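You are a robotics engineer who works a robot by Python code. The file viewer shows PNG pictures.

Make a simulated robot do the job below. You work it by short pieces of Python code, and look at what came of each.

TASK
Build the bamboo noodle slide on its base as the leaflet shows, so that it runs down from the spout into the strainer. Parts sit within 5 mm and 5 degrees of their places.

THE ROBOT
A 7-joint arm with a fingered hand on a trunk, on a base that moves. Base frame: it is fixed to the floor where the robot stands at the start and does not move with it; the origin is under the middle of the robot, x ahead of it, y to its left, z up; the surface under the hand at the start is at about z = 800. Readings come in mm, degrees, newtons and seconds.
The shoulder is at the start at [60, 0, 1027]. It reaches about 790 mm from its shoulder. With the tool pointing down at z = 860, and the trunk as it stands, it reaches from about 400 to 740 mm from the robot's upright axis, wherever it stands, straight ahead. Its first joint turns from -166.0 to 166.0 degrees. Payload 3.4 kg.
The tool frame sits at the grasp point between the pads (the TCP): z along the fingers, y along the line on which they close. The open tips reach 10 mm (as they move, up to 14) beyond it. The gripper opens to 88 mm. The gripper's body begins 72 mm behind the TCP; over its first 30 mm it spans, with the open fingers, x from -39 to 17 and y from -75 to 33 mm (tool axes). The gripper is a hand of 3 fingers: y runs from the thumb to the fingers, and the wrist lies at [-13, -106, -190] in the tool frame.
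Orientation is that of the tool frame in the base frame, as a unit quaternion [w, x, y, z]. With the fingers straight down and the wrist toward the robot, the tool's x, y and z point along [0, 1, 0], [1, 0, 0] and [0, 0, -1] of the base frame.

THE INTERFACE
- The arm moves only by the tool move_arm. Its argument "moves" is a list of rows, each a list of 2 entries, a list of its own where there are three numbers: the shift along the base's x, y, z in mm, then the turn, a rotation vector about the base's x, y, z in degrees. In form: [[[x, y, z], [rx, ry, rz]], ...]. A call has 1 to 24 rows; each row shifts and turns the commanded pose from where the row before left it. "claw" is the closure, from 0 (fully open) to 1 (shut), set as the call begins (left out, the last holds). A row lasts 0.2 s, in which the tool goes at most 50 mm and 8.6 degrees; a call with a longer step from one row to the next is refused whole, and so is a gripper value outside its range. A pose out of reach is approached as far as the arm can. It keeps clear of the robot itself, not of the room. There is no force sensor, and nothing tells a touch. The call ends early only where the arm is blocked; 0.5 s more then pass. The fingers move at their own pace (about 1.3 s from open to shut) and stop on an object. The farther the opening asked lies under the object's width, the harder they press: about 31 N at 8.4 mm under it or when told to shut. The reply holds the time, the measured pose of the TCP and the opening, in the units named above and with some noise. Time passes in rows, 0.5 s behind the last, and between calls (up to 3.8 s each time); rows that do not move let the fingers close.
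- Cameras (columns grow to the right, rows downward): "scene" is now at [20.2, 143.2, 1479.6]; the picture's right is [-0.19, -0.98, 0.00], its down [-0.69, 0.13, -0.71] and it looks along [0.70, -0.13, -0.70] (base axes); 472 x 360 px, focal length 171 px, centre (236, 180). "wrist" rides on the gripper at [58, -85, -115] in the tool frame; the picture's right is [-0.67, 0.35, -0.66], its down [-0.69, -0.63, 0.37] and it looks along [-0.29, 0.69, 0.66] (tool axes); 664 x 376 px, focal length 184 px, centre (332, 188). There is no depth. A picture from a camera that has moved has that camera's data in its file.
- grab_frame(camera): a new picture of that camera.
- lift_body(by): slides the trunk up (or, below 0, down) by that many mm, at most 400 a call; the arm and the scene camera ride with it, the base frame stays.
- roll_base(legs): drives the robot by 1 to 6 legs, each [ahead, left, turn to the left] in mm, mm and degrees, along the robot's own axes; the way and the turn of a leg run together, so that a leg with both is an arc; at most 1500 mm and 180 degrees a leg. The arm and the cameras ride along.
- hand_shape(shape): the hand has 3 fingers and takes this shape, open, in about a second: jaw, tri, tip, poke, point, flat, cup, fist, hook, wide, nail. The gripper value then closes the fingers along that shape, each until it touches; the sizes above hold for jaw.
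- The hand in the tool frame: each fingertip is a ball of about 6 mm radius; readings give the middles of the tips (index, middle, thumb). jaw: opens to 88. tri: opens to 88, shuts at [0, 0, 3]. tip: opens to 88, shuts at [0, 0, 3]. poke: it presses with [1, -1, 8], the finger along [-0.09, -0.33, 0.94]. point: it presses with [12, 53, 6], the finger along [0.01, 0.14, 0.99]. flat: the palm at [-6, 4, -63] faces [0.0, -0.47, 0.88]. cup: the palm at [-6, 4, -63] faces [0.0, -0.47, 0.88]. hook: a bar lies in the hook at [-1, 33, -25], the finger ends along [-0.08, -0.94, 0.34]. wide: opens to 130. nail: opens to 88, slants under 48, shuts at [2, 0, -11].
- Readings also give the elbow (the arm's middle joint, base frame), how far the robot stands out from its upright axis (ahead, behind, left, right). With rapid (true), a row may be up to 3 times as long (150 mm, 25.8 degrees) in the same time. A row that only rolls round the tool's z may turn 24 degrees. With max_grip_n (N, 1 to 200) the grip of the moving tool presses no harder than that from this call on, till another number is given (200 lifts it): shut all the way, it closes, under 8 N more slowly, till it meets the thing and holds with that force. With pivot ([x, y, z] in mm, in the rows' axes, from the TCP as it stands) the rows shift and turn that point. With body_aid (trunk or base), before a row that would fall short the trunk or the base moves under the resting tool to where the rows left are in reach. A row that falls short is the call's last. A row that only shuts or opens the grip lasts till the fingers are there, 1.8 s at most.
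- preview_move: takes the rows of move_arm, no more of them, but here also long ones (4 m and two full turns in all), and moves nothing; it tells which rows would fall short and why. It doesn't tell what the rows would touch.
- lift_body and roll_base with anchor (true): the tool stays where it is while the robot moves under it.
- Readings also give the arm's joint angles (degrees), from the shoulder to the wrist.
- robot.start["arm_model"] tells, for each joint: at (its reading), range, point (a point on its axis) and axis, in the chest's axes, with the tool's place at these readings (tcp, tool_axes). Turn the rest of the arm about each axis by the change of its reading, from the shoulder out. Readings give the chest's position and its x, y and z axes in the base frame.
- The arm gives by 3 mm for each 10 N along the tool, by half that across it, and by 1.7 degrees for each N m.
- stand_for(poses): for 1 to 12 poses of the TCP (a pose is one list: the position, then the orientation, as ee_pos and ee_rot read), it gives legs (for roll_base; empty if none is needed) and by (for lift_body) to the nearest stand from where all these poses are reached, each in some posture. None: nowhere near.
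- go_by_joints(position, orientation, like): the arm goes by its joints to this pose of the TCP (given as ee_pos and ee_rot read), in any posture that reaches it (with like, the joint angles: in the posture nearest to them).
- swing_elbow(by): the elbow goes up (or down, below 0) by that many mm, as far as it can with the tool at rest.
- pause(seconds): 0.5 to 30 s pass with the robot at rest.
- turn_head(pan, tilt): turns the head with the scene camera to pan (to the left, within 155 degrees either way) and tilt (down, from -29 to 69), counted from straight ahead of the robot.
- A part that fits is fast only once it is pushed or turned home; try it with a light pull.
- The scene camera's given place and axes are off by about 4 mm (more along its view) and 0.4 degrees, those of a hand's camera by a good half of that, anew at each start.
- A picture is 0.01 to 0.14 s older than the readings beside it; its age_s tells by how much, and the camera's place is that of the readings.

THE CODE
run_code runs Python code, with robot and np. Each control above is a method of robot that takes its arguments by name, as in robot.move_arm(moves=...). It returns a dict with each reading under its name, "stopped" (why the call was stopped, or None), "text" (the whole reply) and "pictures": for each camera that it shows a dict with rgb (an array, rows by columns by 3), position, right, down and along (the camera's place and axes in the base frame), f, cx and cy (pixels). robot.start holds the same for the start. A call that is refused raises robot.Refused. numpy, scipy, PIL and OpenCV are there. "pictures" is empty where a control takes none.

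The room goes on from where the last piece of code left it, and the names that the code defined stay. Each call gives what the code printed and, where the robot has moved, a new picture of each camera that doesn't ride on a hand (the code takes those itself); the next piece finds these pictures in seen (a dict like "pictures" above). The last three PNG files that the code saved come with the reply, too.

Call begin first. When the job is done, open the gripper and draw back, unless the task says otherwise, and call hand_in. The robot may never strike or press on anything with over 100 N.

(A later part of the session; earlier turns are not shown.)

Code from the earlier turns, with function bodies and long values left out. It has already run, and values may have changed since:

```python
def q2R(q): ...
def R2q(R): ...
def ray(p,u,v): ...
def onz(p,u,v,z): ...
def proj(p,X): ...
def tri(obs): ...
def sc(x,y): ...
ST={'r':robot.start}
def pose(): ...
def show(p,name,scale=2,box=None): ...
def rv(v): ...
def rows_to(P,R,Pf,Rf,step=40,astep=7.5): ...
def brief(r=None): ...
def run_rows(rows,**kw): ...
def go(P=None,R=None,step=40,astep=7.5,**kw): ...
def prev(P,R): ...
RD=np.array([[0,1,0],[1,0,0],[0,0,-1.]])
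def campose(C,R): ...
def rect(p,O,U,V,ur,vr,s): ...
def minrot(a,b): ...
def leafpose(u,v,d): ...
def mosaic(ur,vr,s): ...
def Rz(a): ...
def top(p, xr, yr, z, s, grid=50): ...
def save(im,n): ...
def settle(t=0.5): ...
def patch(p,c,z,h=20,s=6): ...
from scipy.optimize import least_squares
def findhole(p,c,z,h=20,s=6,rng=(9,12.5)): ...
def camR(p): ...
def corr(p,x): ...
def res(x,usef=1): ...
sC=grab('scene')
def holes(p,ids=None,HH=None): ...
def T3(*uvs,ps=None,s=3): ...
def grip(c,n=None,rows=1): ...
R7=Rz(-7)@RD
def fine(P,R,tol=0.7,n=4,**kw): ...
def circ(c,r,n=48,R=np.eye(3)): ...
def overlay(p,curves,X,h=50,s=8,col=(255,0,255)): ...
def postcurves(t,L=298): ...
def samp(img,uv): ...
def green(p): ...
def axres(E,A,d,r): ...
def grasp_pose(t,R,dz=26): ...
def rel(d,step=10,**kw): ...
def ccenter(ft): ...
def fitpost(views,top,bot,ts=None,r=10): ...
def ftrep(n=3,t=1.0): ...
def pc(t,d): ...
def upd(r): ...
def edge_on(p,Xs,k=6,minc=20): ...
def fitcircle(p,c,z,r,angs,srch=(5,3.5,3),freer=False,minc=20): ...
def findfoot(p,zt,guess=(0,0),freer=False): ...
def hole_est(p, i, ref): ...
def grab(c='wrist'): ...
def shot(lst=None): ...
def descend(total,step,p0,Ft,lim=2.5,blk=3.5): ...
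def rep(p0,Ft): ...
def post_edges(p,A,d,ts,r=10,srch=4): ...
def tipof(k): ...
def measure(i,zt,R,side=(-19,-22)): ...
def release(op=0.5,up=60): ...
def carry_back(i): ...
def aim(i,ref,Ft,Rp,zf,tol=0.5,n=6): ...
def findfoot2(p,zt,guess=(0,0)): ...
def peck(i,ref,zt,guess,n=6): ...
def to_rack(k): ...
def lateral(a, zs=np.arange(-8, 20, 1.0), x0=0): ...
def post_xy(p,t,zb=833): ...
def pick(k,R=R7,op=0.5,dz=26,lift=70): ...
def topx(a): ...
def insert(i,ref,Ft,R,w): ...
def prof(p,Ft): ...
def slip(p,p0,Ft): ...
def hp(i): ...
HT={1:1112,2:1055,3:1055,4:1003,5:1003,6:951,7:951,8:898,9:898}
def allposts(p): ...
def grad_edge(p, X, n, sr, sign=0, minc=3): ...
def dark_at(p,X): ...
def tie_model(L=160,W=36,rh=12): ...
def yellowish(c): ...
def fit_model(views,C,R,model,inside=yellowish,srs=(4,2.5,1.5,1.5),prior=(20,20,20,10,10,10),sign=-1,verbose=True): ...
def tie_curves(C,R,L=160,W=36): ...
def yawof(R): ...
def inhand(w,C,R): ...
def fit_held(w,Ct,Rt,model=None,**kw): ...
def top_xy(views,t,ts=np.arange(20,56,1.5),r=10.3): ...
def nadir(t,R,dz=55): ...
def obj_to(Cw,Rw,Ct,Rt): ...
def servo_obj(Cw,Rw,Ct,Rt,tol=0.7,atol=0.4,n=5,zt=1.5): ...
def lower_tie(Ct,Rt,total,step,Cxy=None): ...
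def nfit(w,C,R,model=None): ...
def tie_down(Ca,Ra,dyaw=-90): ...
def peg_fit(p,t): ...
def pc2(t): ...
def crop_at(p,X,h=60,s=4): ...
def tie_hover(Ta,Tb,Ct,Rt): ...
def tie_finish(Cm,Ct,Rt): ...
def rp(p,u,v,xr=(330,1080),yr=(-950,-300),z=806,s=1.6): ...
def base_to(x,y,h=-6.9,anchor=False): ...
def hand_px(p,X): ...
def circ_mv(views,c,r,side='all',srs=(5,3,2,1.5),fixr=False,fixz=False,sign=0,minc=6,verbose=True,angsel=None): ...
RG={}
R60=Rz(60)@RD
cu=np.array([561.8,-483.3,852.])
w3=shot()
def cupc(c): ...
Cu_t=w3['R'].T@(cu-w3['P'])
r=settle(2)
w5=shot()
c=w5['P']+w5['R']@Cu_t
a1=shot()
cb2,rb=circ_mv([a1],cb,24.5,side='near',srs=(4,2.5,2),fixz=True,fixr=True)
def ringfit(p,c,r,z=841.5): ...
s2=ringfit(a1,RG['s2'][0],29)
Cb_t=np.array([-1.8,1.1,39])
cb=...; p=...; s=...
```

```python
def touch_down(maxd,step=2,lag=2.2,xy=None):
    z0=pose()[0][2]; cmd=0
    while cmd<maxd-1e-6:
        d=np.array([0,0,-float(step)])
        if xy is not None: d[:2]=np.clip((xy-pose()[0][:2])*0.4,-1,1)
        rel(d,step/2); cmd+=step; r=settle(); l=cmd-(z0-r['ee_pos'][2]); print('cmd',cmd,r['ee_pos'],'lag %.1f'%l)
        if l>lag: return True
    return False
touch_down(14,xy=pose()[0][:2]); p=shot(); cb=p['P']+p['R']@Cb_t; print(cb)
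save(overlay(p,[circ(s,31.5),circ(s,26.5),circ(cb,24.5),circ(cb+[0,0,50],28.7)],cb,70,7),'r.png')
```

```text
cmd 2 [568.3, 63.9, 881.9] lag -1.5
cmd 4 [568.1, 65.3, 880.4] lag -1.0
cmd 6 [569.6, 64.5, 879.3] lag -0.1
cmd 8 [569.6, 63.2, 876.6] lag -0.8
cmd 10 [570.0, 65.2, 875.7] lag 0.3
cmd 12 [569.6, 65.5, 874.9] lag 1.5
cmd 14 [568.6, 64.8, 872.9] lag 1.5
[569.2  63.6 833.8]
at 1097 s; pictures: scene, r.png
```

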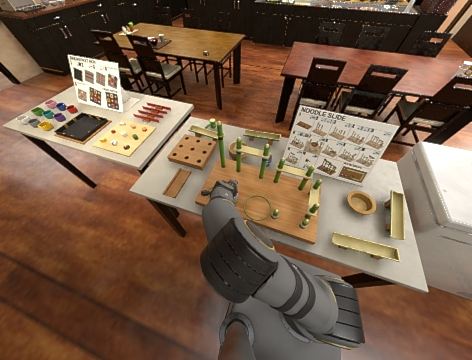

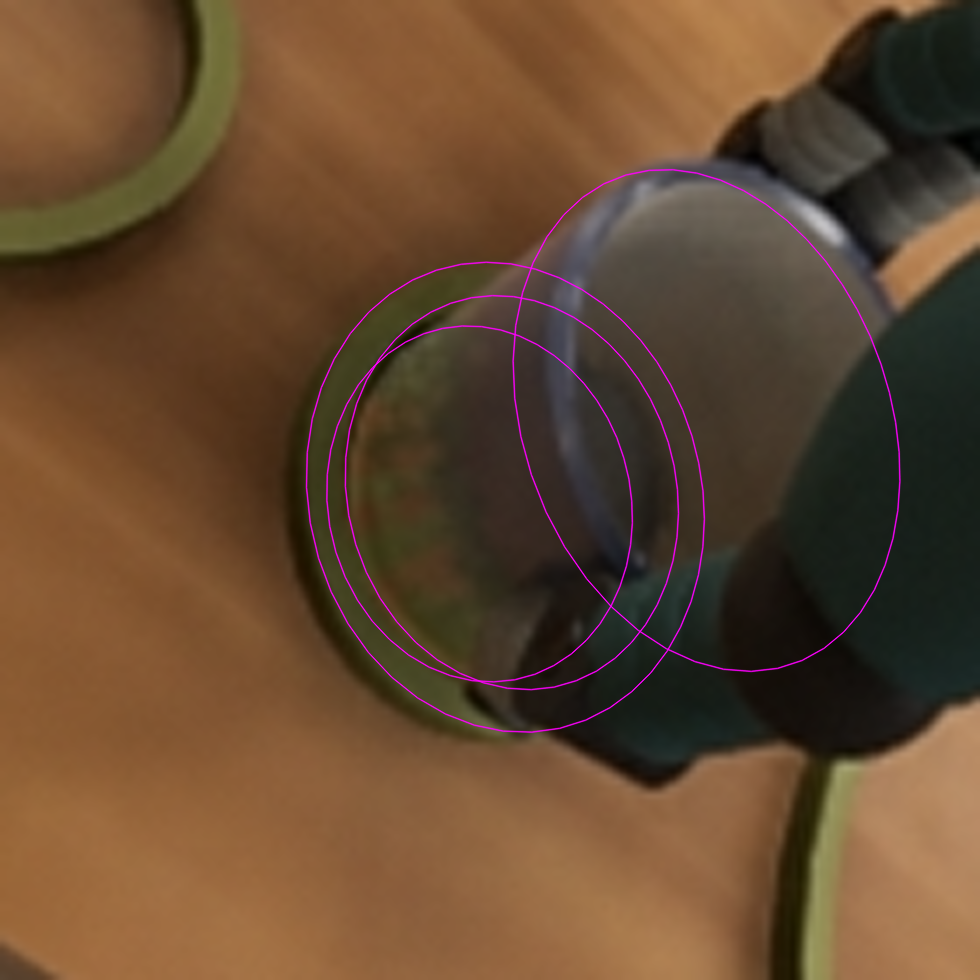

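```python
rel([0,0,1]); grip(0.35); grip(0.15); rel([0,0,70],12); w=shot(); save(crop_at(w,cb,80,5),'r.png')
go([600,60,1190],R7); go([720,-60,1190],R7); VB=[]; shot(VB); 
show(VB[0],'w.png',2)
for nm,p,pts in(('sC',sC,dict(dinleg=(634,324),chairleg1=(660,332),yelleg=(482,322),yelleg2=(497,256),brkleg=(183,633),brkBR=(475,313))),('c',c if isinstance(c,dict) else sC,{})):
    for k,(u,v) in pts.items(): print(k,onz(p,u/2.5,v/2.5,0 if k!='brkBR' else 830))
upd(robot.turn_head(pan=45,tilt=35)); sG=grab('scene'); show(sG,'a.png',2.5)
```

```text
go err [ 3.2 -0.1 -0.6] 0.3
dinleg [2376.5 -168.4    0. ]
chairleg1 [2279.3 -305.     0. ]
yelleg [2499.7  734.7    0. ]
yelleg2 [3333.2  666.4    0. ]
brkleg [ 796.6 1630.6    0. ]
brkBR [1248.5  536.2  830. ]
at 1107 s; pictures: scene, r.png, w.png, a.png
```

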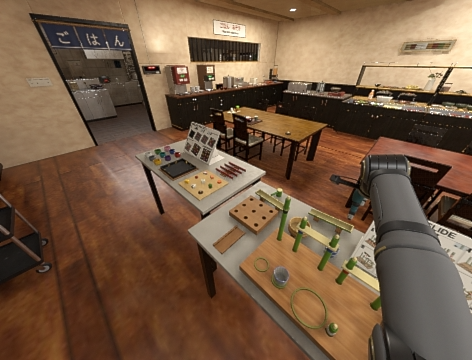

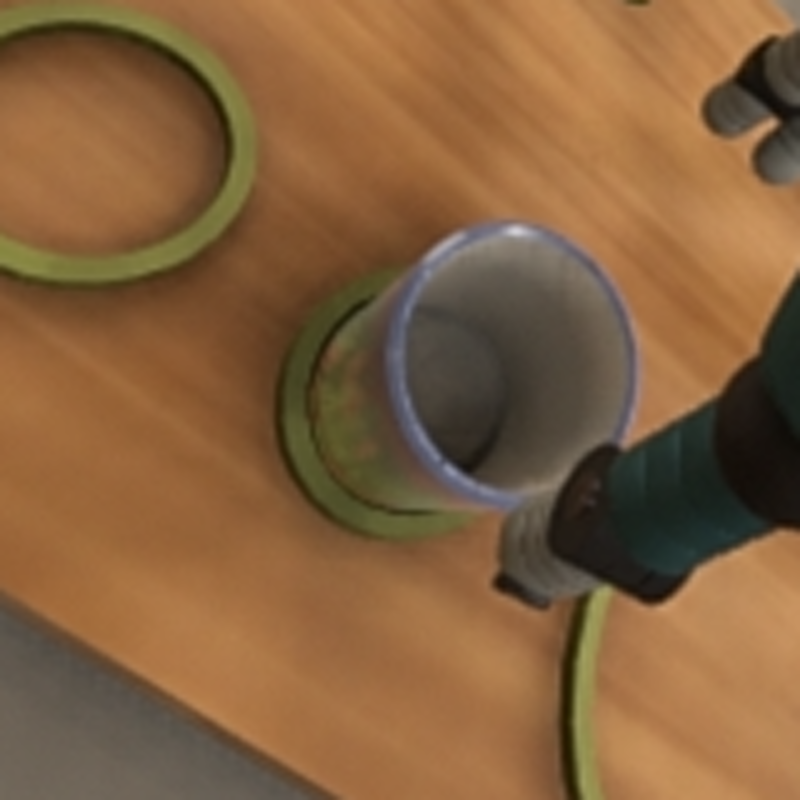

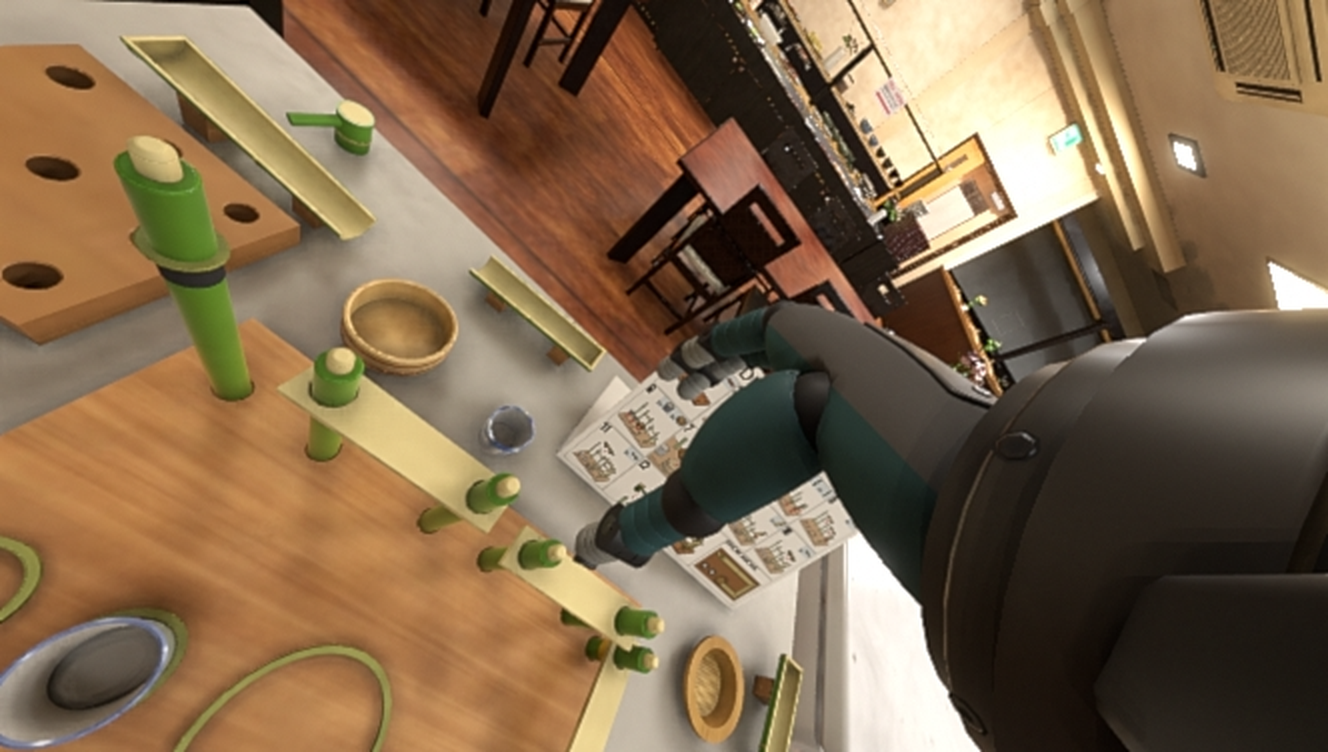

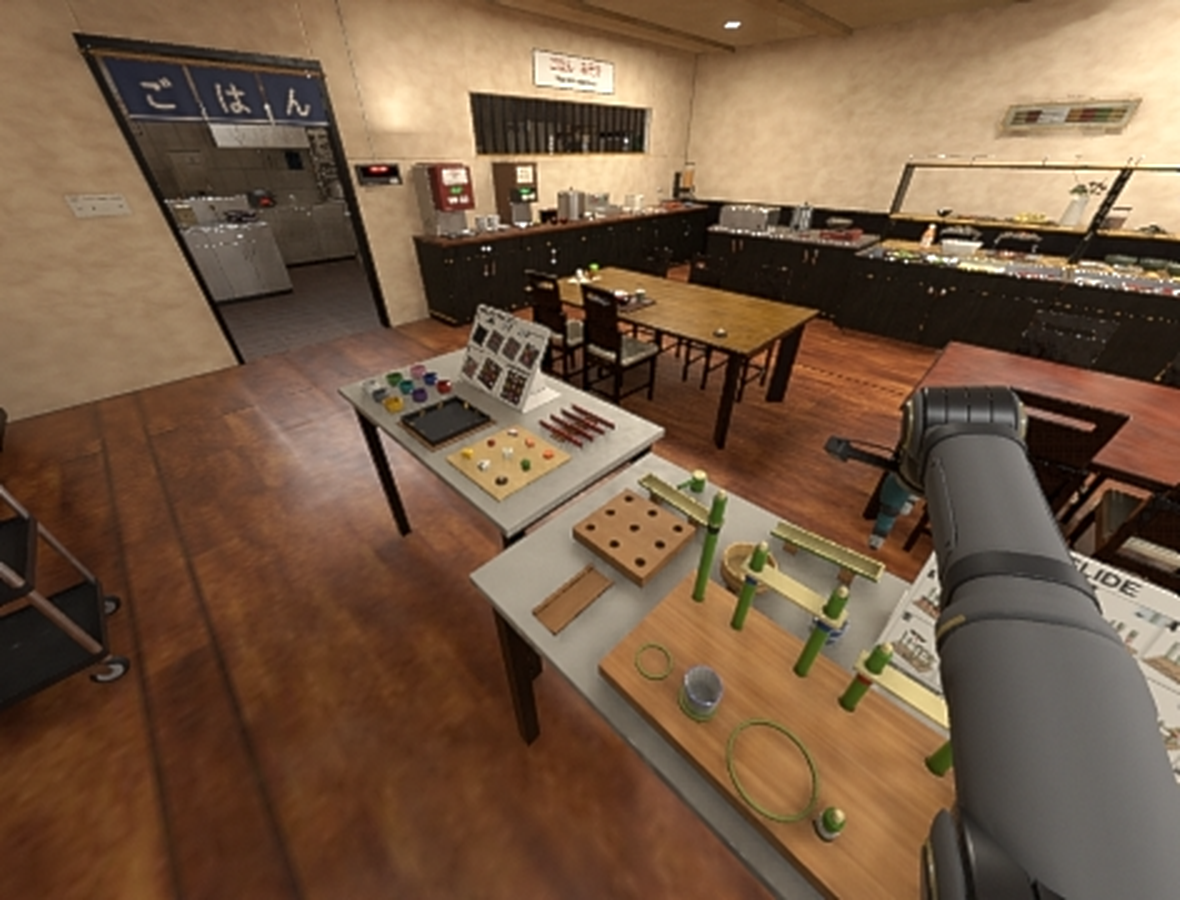

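```python
for k,(u,v,z) in dict(cartwheel=(112,682,0),cartwheel2=(113,612,0),brkFL=(339,390,830),brkFR=(506,531,830),brkBR=(664,431,830),brkleg=(406,533,0),myFL=(471,573,803),myBL=(652,452,803),myleg=(531,742,0),door1=(243,363,0),door2=(388,326,0),counter=(455,326,0),yleg=(720,447,0),chair1=(617,405,0),chair2=(585,390,0),chair3=(652,400,0),dleg=(867,519,0),dchair=(905,549,0)).items(): print(k,onz(sG,u/2.5,v/2.5,z))
w=VB[0]
print('tub',onz(w,401/2,322/2,845),'cup',onz(w,510/2,428/2,852),'B1',onz(w,484/2,266/2,850),onz(w,597/2,360/2,868),'B2',onz(w,155/2,38/2,868),onz(w,357/2,228/2,850),'spout',onz(w,356/2,112/2,850))
def floor(p,xr,yr,s=0.3):
    return top(p,xr,yr,0,s,grid=500)
save(floor(sG,(-800,3200),(-1200,3400)),'a.png')
```

```text
cartwheel [-245.3 1821.4    0. ]
cartwheel2 [-179.8 2197.6    0. ]
brkFL [ 750.9 1615.5  830. ]
brkFR [639.9 589.  830. ]
brkBR [1252.2  518.5  830. ]
brkleg [ 821.  1645.2    0. ]
myFL [521.7 577.3 803. ]
myBL [1163.  506.  803.]
myleg [546.6 505.7   0. ]
door1 [1101.6 4651.     0. ]
door2 [2444.6 4539.9    0. ]
counter [2894.6 3969.7    0. ]
yleg [2499.4  733.     0. ]
chair1 [2543.  1573.6    0. ]
chair2 [2585.9 1915.1    0. ]
chair3 [2772.8 1408.6    0. ]
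dleg [2352.9 -142.8    0. ]
dchair [2238.5 -326.8    0. ]
tub [885.6 104.4 845. ] cup [844.9 -64.1 852. ] B1 [1025.9   89.4  850. ] [1004.9 -114.6  868. ] B2 [976.7 419.1 868. ] [950.8 206.4 850. ] spout [1094.4  320.9  850. ]
at 1107 s; pictures: a.png
```

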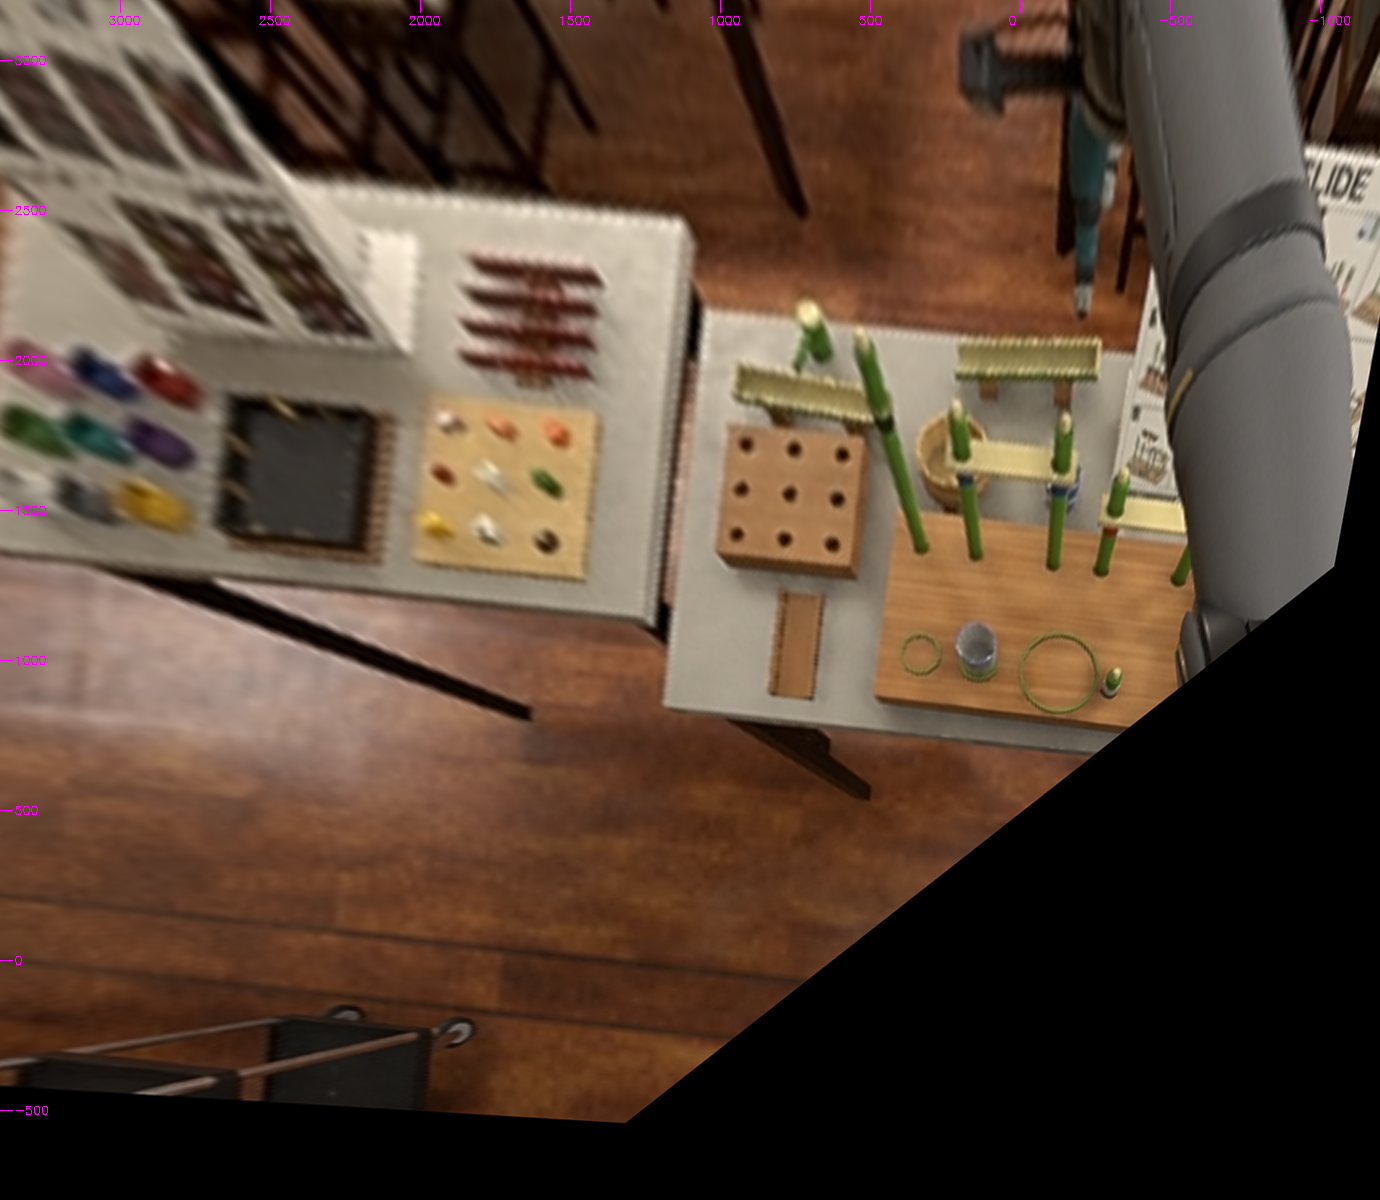

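```python
go([600,-280,1200],R7)
base_to(110,-220); base_to(200,600); base_to(320,1550)
upd(robot.turn_head(pan=45,tilt=40)); s1=grab('scene'); show(s1,'a.png',2)
upd(robot.turn_head(pan=120,tilt=45)); s2_=grab('scene'); show(s2_,'b.png',2)
upd(robot.turn_head(pan=0,tilt=40)); s3=grab('scene'); save(floor(s3,(-500,3200),(500,3400)),'c.png')
```

```text
go err [-0.6 -2.5  2.7] 0.4
base [110.6, -215.2, -6.9] tcp [536.8, -274.1, 1202.0] [108.7, 34.6, 131.0, 106.5, -41.9, 63.5, 27.8]
base [198.7, 608.5, -6.5] tcp [627.3, 549.9, 1201.9] [108.7, 34.6, 131.0, 106.5, -41.9, 63.5, 27.8]
base [318.6, 1537.9, -6.4] tcp [748.7, 1486.4, 1202.5] [108.7, 34.6, 131.0, 106.5, -41.9, 63.5, 27.8]
at 1125 s; pictures: scene, a.png, b.png, c.png
```

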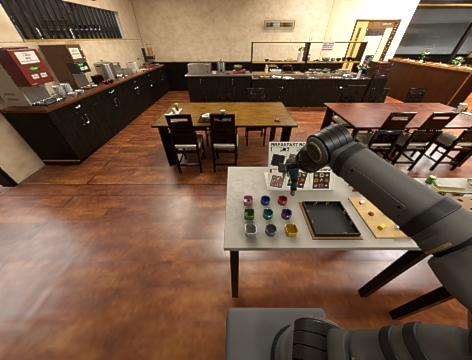

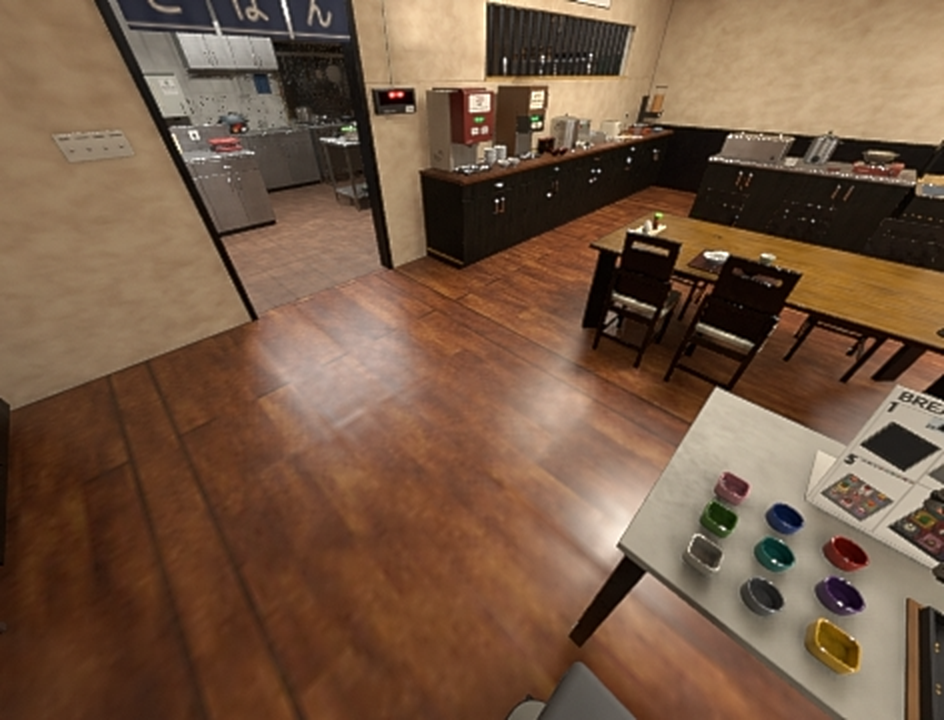

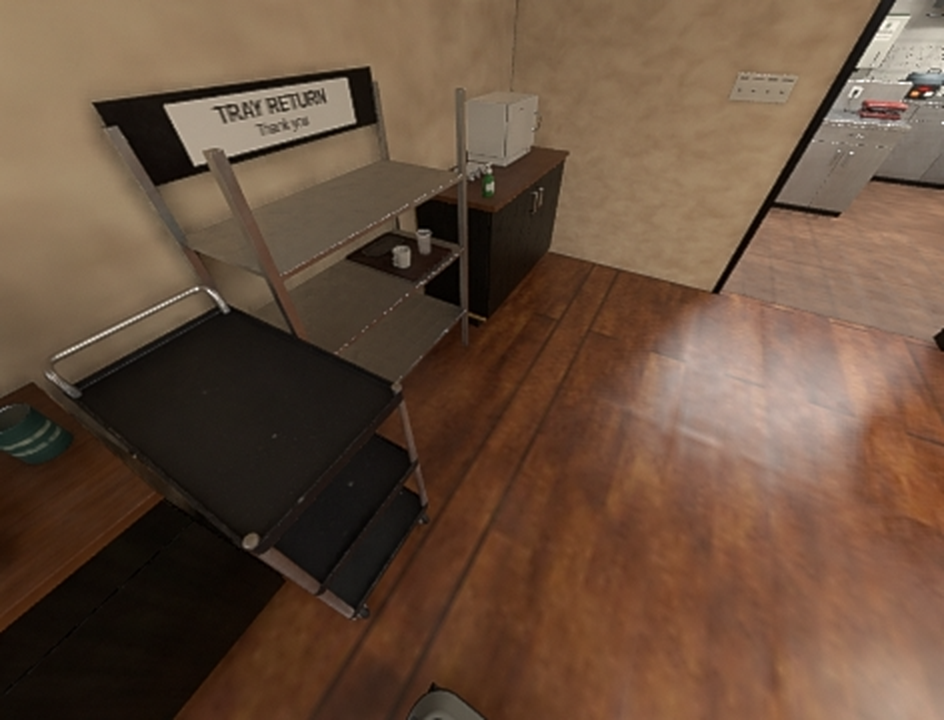

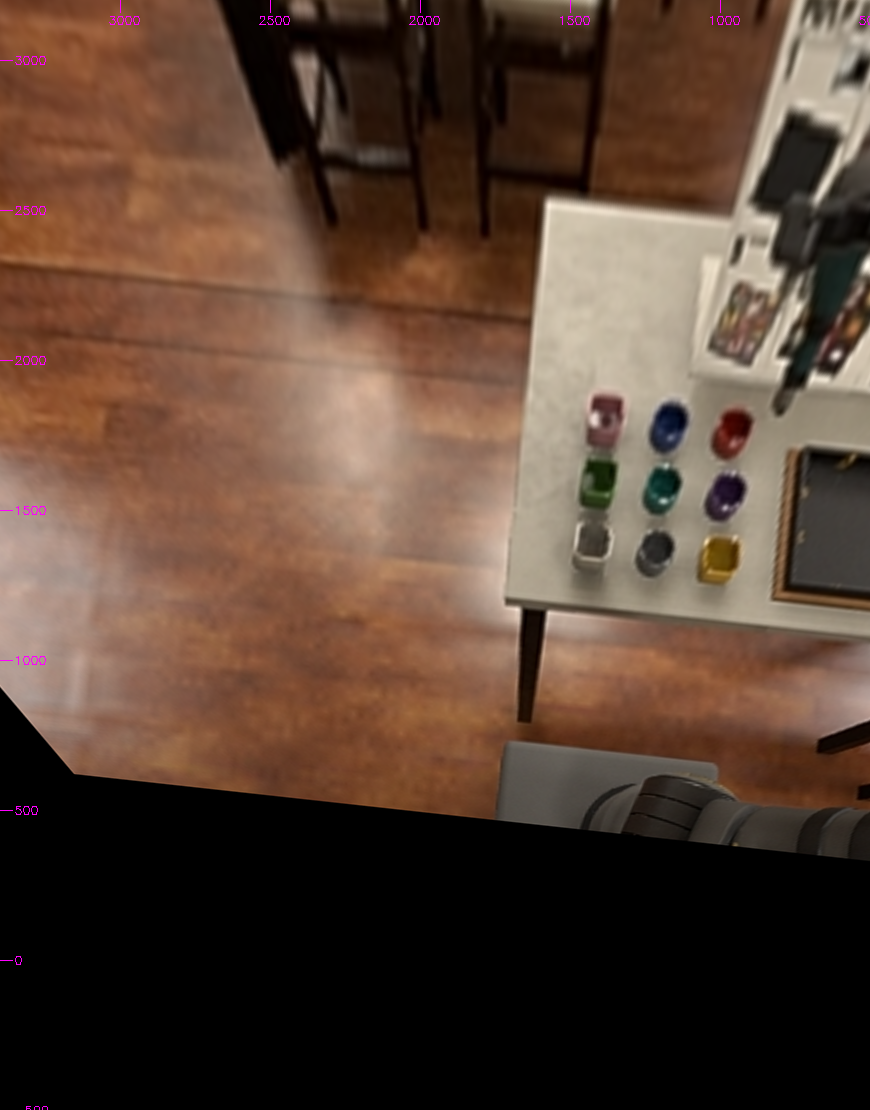

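```python
def base_xy(x,y,anchor=False):
    return base_to(x,y,ST['r']['robot x, y, heading'][2],anchor)
def base_turn(h):
    d=(h-ST['r']['robot x, y, heading'][2]+180)%360-180
    r=upd(robot.roll_base(legs=[[0,0,float(d)]])); print('base',r['robot x, y, heading'])
base_xy(410,2300); base_xy(1600,2300)
base_turn(83); base_turn(173.1)
base_xy(1890,2050)
upd(robot.turn_head(pan=70,tilt=40)); s1=grab('scene'); show(s1,'a.png',2.5)
```

```text
base [410.6, 2303.1, -6.0] tcp [838.1, 2252.8, 1201.6] [108.7, 34.6, 131.0, 106.5, -41.9, 63.5, 27.8]
base [1598.5, 2322.6, -4.0] tcp [2029.7, 2286.9, 1202.6] [108.7, 34.6, 131.0, 106.5, -41.9, 63.5, 27.8]
base [1597.9, 2324.2, 83.3]
base [1597.8, 2324.2, 174.0]
base [1882.2, 2048.8, 173.6] tcp [1454.3, 2100.0, 1203.0] [108.7, 34.6, 131.0, 106.5, -41.9, 63.5, 27.8]
at 1148 s; pictures: scene, a.png
```

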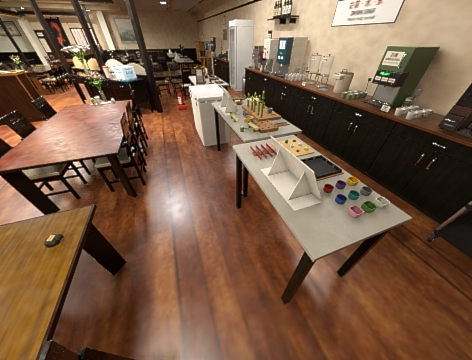

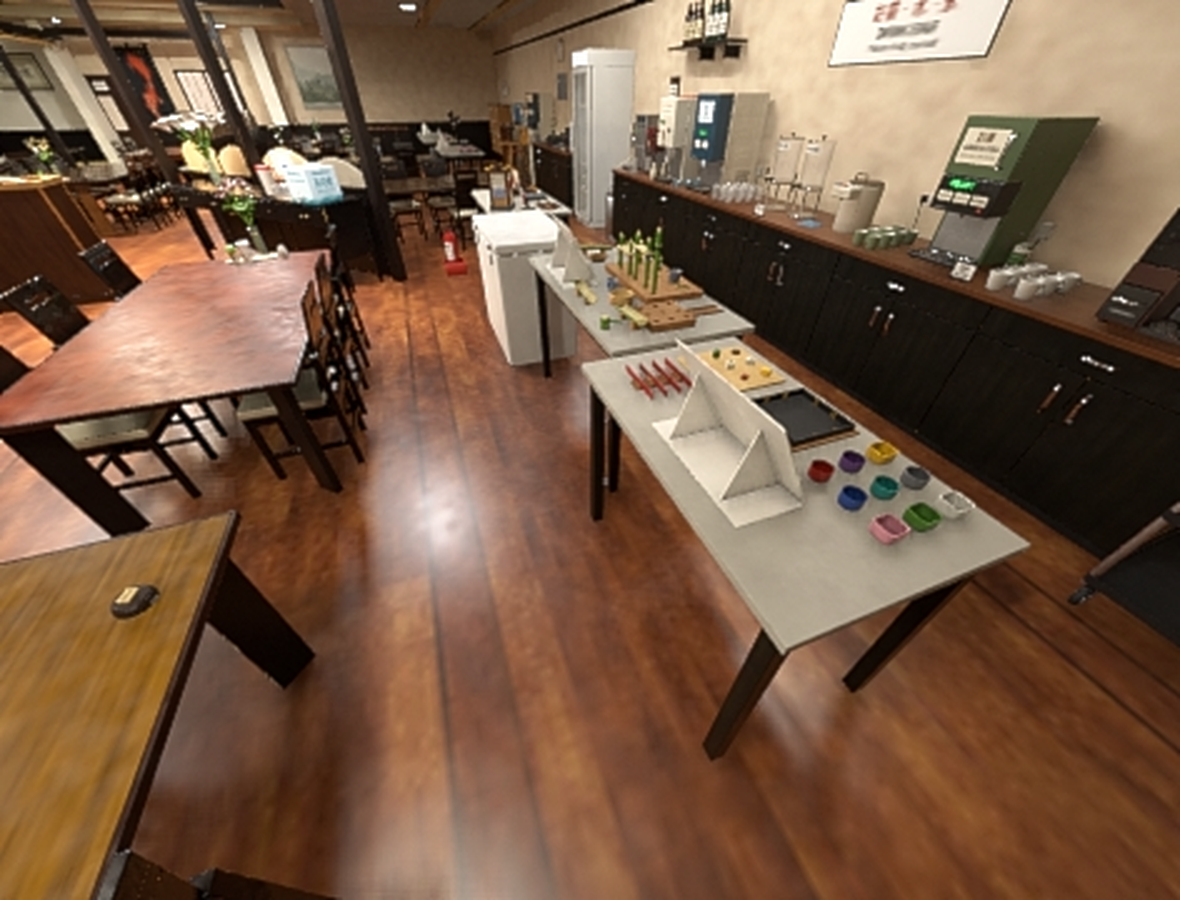

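```python
base_xy(1770,1050); base_xy(1660,100); base_xy(1450,110)
if abs(ST['r']['robot x, y, heading'][2]-173.1)>1.5: base_turn(173.1)
upd(robot.turn_head(pan=-10,tilt=50)); sH=grab('scene'); show(sH,'a.png',2.5)
w=shot(); show(w,'w.png',2); brief()
```

```text
base [1767.6, 1037.8, 173.9] tcp [1343.4, 1092.1, 1202.5] [108.7, 34.6, 131.0, 106.5, -41.9, 63.5, 27.8]
base [1670.8, 113.2, 174.7] tcp [1241.7, 159.3, 1202.9] [108.7, 34.6, 131.0, 106.5, -41.9, 63.5, 27.8]
base [1447.0, 111.1, 174.7] tcp [1021.9, 157.2, 1202.4] [108.7, 34.6, 131.0, 106.5, -41.9, 63.5, 27.8]
base [1448.6, 113.9, 173.0]
t 1163.0 pos [1023.1  169.1 1202.7] q [-0.002, -0.66, 0.752, 0.0] w 73.5 J [108.7  34.6 131.  106.5 -41.9  63.5  27.8] elb [1424.4  244.7 1323.8] base [1448.6, 113.9, 173.0] chestz 1095.6
at 1163 s; pictures: scene, a.png, w.png
```

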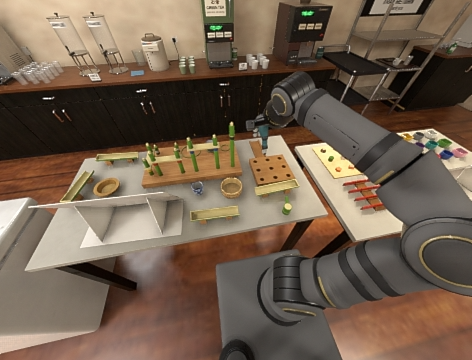

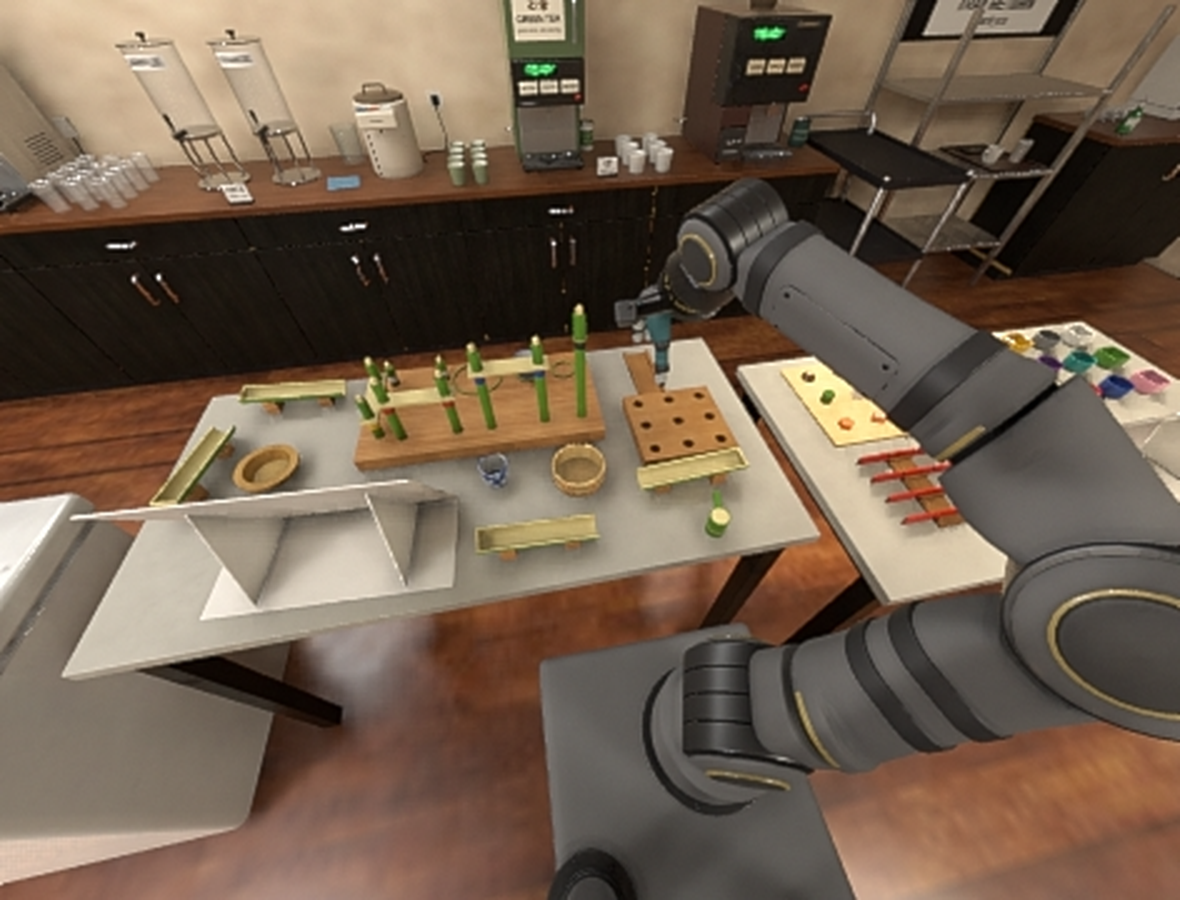

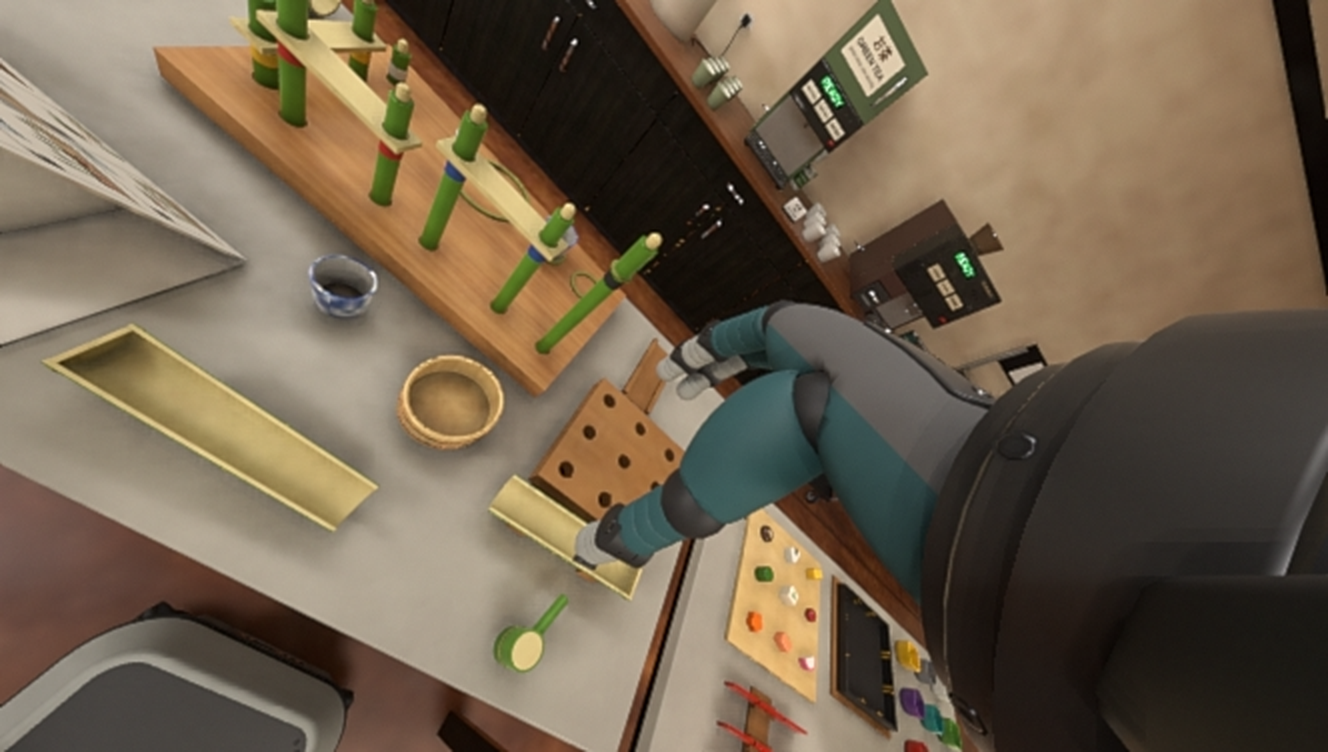

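```python
for i,(u,v) in {1:(655,240),2:(569,209),3:(479,112),4:(403,90)}.items(): print(i,onz(w,u/2,v/2,HT[i]+1)[:2]-hp(i))
print('edge',onz(w,0,466/2,802),onz(w,620/2,745/2,802))
base_xy(1385,120)
R173=Rz(173)@RD
VB=[]
for P in[(830,170,1180),(850,150,1000),(870,40,980),(900,0,940)]:
    go(P,R173,step=30); shot(VB); brief()
show(VB[1],'a.png',3,(0,0,400,376)); show(VB[3],'b.png',3,(0,0,400,376))
```

```text
1 [7.  1.6]
2 [3.1 2.2]
3 [4.4 3.8]
4 [4.8 4.5]
edge [1095.8 -103.7  802. ] [1144.8  514.3  802. ]
base [1383.8, 118.2, 173.1] tcp [957.4, 175.7, 1201.6] [108.7, 34.6, 131.0, 106.5, -41.9, 63.5, 27.8]
t 1166.5 pos [ 830.5  170.7 1180.5] q [-0.002, -0.663, 0.748, 0.0] w 73.6 J [ 56.5  26.5  78.   81.2 -39.   57.7  22.3] elb [1242.8  219.2 1325.4] base [1383.8, 118.2, 173.1] chestz 1096.3
t 1168.9 pos [851.3 148.8 999.5] q [-0.002, -0.663, 0.748, 0.0] w 73.6 J [ 49.5  25.5  61.2 110.9 -56.7  27.5  46.6] elb [1234.   212.5 1320.3] base [1383.8, 118.2, 173.1] chestz 1095.5
go err [-3.   2.3  0.9] 0.4
t 1170.8 pos [867.   42.1 980.8] q [0.002, -0.663, 0.749, 0.003] w 73.6 J [ 27.6  23.4  54.4 114.1 -68.8  32.2  73. ] elb [1210.7  171.9 1329.1] base [1383.8, 118.2, 173.1] chestz 1095.8
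t 1172.7 pos [901.7  -0.6 939.1] q [0.001, -0.66, 0.751, -0.002] w 73.6 J [ 16.2  24.3  49.2 120.6 -81.8  32.9  94.2] elb [1199.7  150.4 1323.5] base [1383.8, 118.2, 173.1] chestz 1095.8
at 1173 s; pictures: scene, a.png, b.png
```

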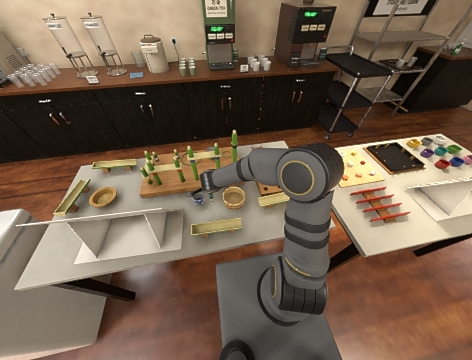

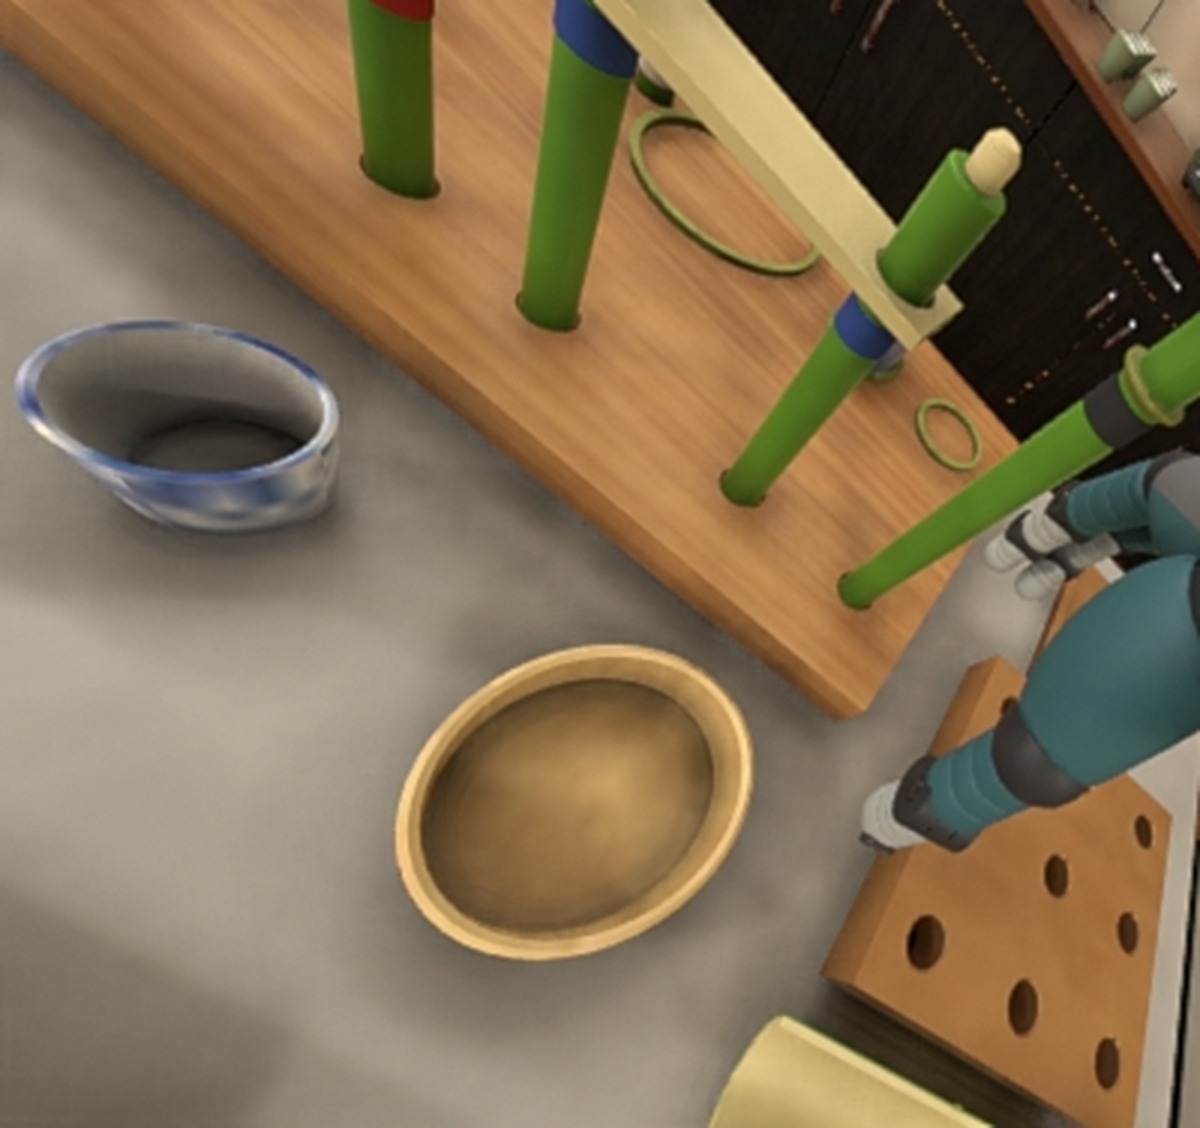

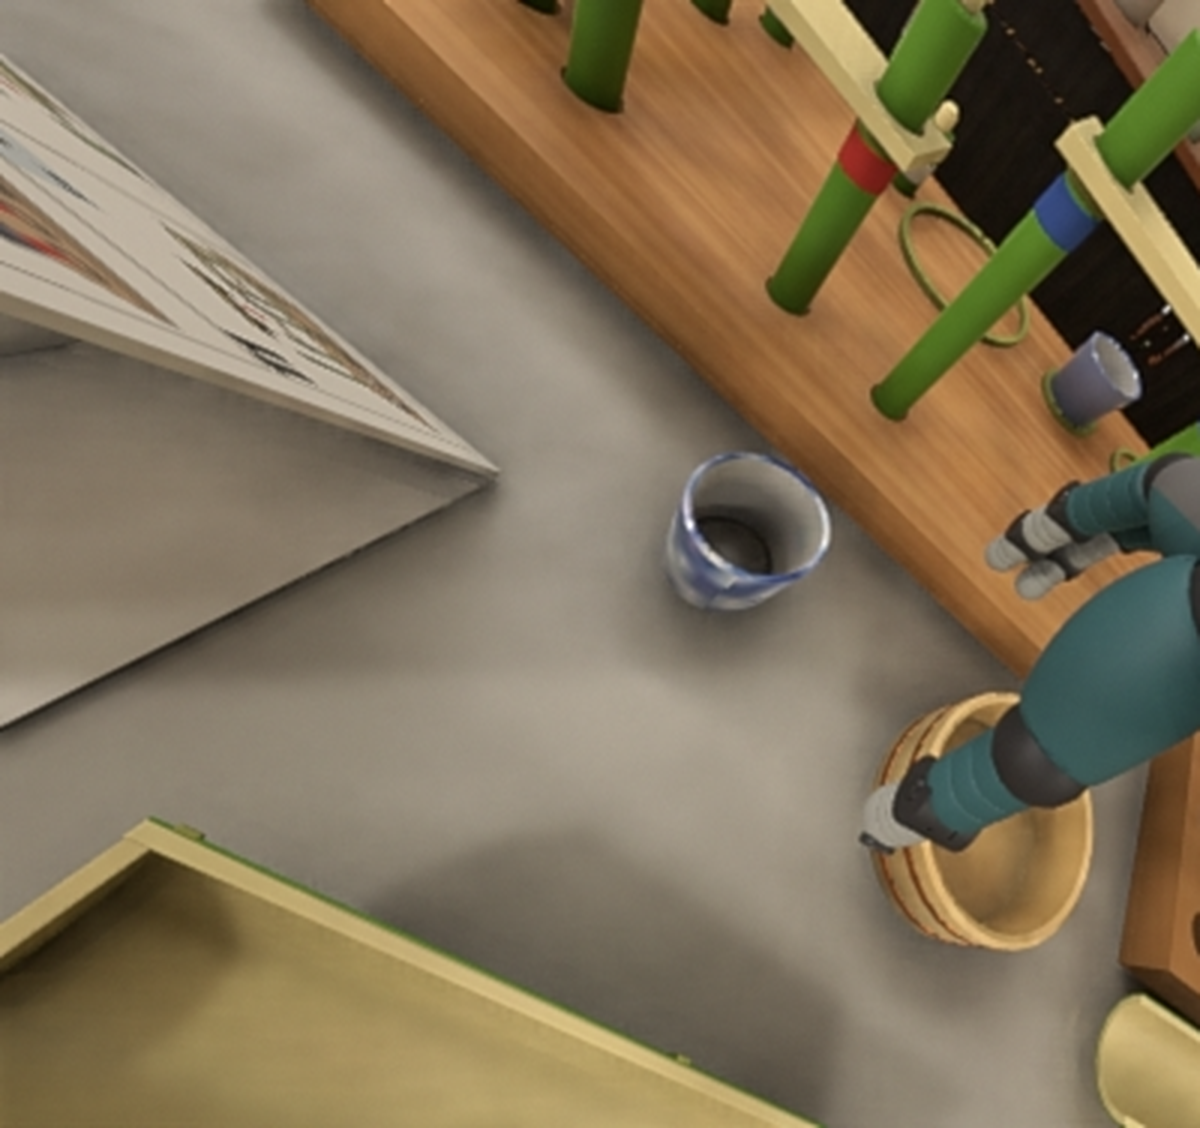

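```python
X,e=T3((178,398),(756,518),ps=[VB[1],VB[3]]); print(X,e)
cu,cr=circ_mv(VB[1:],X,28.5,side='far',srs=(4,3,2,1.5),fixr=True)
X,e=T3((575,803),(1008,822),ps=[VB[1],VB[3]]); print(X,e)
tb,tr=circ_mv(VB[1:],[X[0],X[1],845],54,side='far',srs=(7,5,3,2,1.5),sign=-1)
save(np.vstack([np.hstack([overlay(v,cupc(cu),cu-[0,0,20],70,3) for v in VB[1:]]),np.hstack([overlay(v,[circ(tb,tr),circ([tb[0],tb[1],802],tr-3)],tb-[0,0,15],70,3) for v in VB[1:]])]),'r.png')
```

```text
[846.  -66.3 852.4] 0.7
circle [845.5 -63.3 852.4] r 28.5 [31, 38, 36] med 0.57
[898.3  99.8 849.4] 0.2
circle [889.3 104.8 846.9] r 54.6 [72, 34, 28] med 0.32
at 1173 s; pictures: r.png
```

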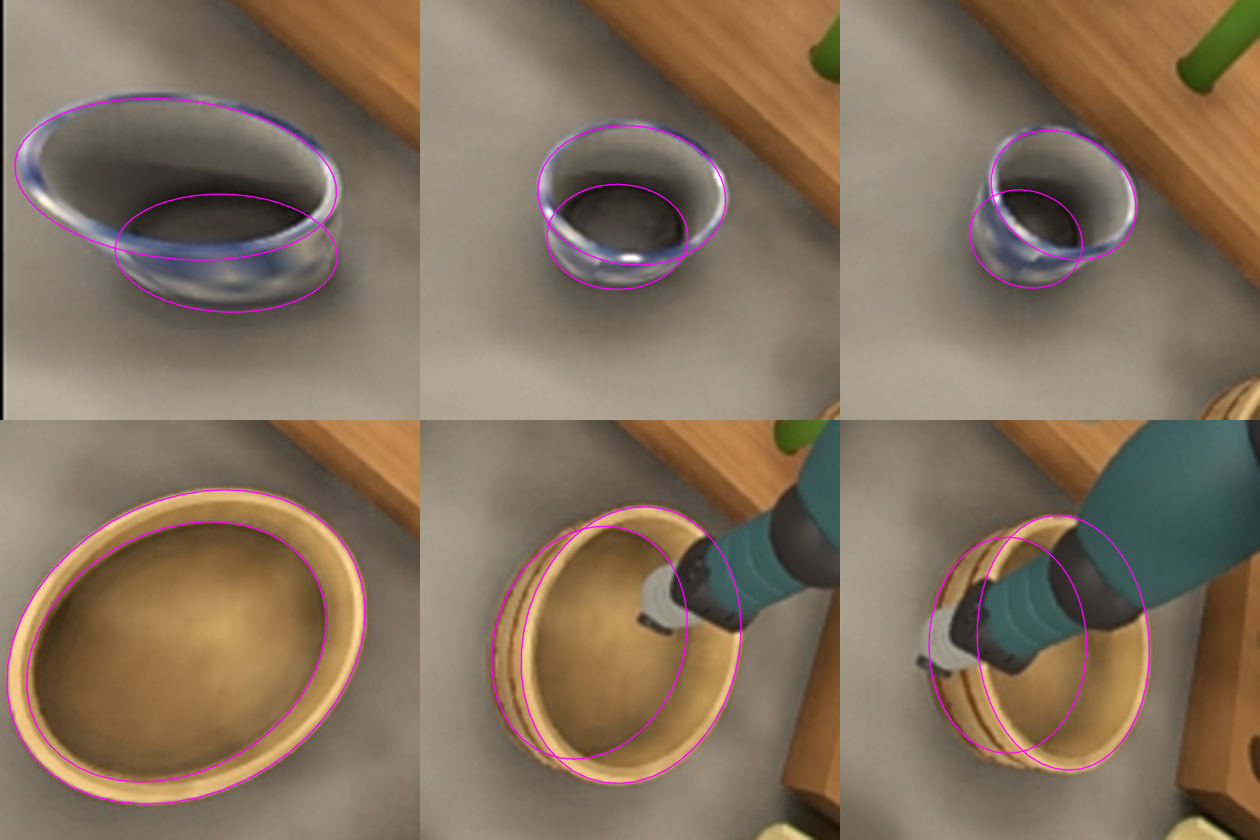

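```python
R215=Rz(215)@RD; cu=np.array([844.7,-64.3,853.])
for P in ([704,-186,1075],[729,8,1130],[746,152,1165]): print(prev(P,R173)[:250].split('\nfingertips')[0])
go([870,-20,950],R215,claw=0.15); go(cu+[0,0,45],R215,step=20); fine(cu+[0,0,40],R215,tol=1.2,n=2); w1=shot(); brief()
c1,_=circ_mv([w1],cu,28.5,side='far',srs=(3,2,1.5),fixr=True,fixz=True)
save(overlay(w1,cupc(cu),cu-[0,0,20],80,5),'r.png')
```

```text
would fall short: row 2 (row 2: the arm is stretched; short by 53.0 mm and 0.0 degrees; no clear posture reaches the last pose from here; it does with the base 71.0 mm ahead and 71.0 to the left; it does with the tool turned by [-19.0, 24.0, 0.0] deg
every row is in reach
every row is in reach
t 1177.9 pos [846.  -62.6 892. ] q [0.0, 0.887, -0.462, -0.002] w 73.6 J [ 18.8  52.2  54.3 100.7 -76.9  21.3  36. ] elb [1121.7  194.1 1238.3] base [1383.8, 118.2, 173.1] chestz 1096.3
circle [846.8 -63.2 853. ] r 28.5 [29] med 0.43
at 1178 s; pictures: scene, r.png
```

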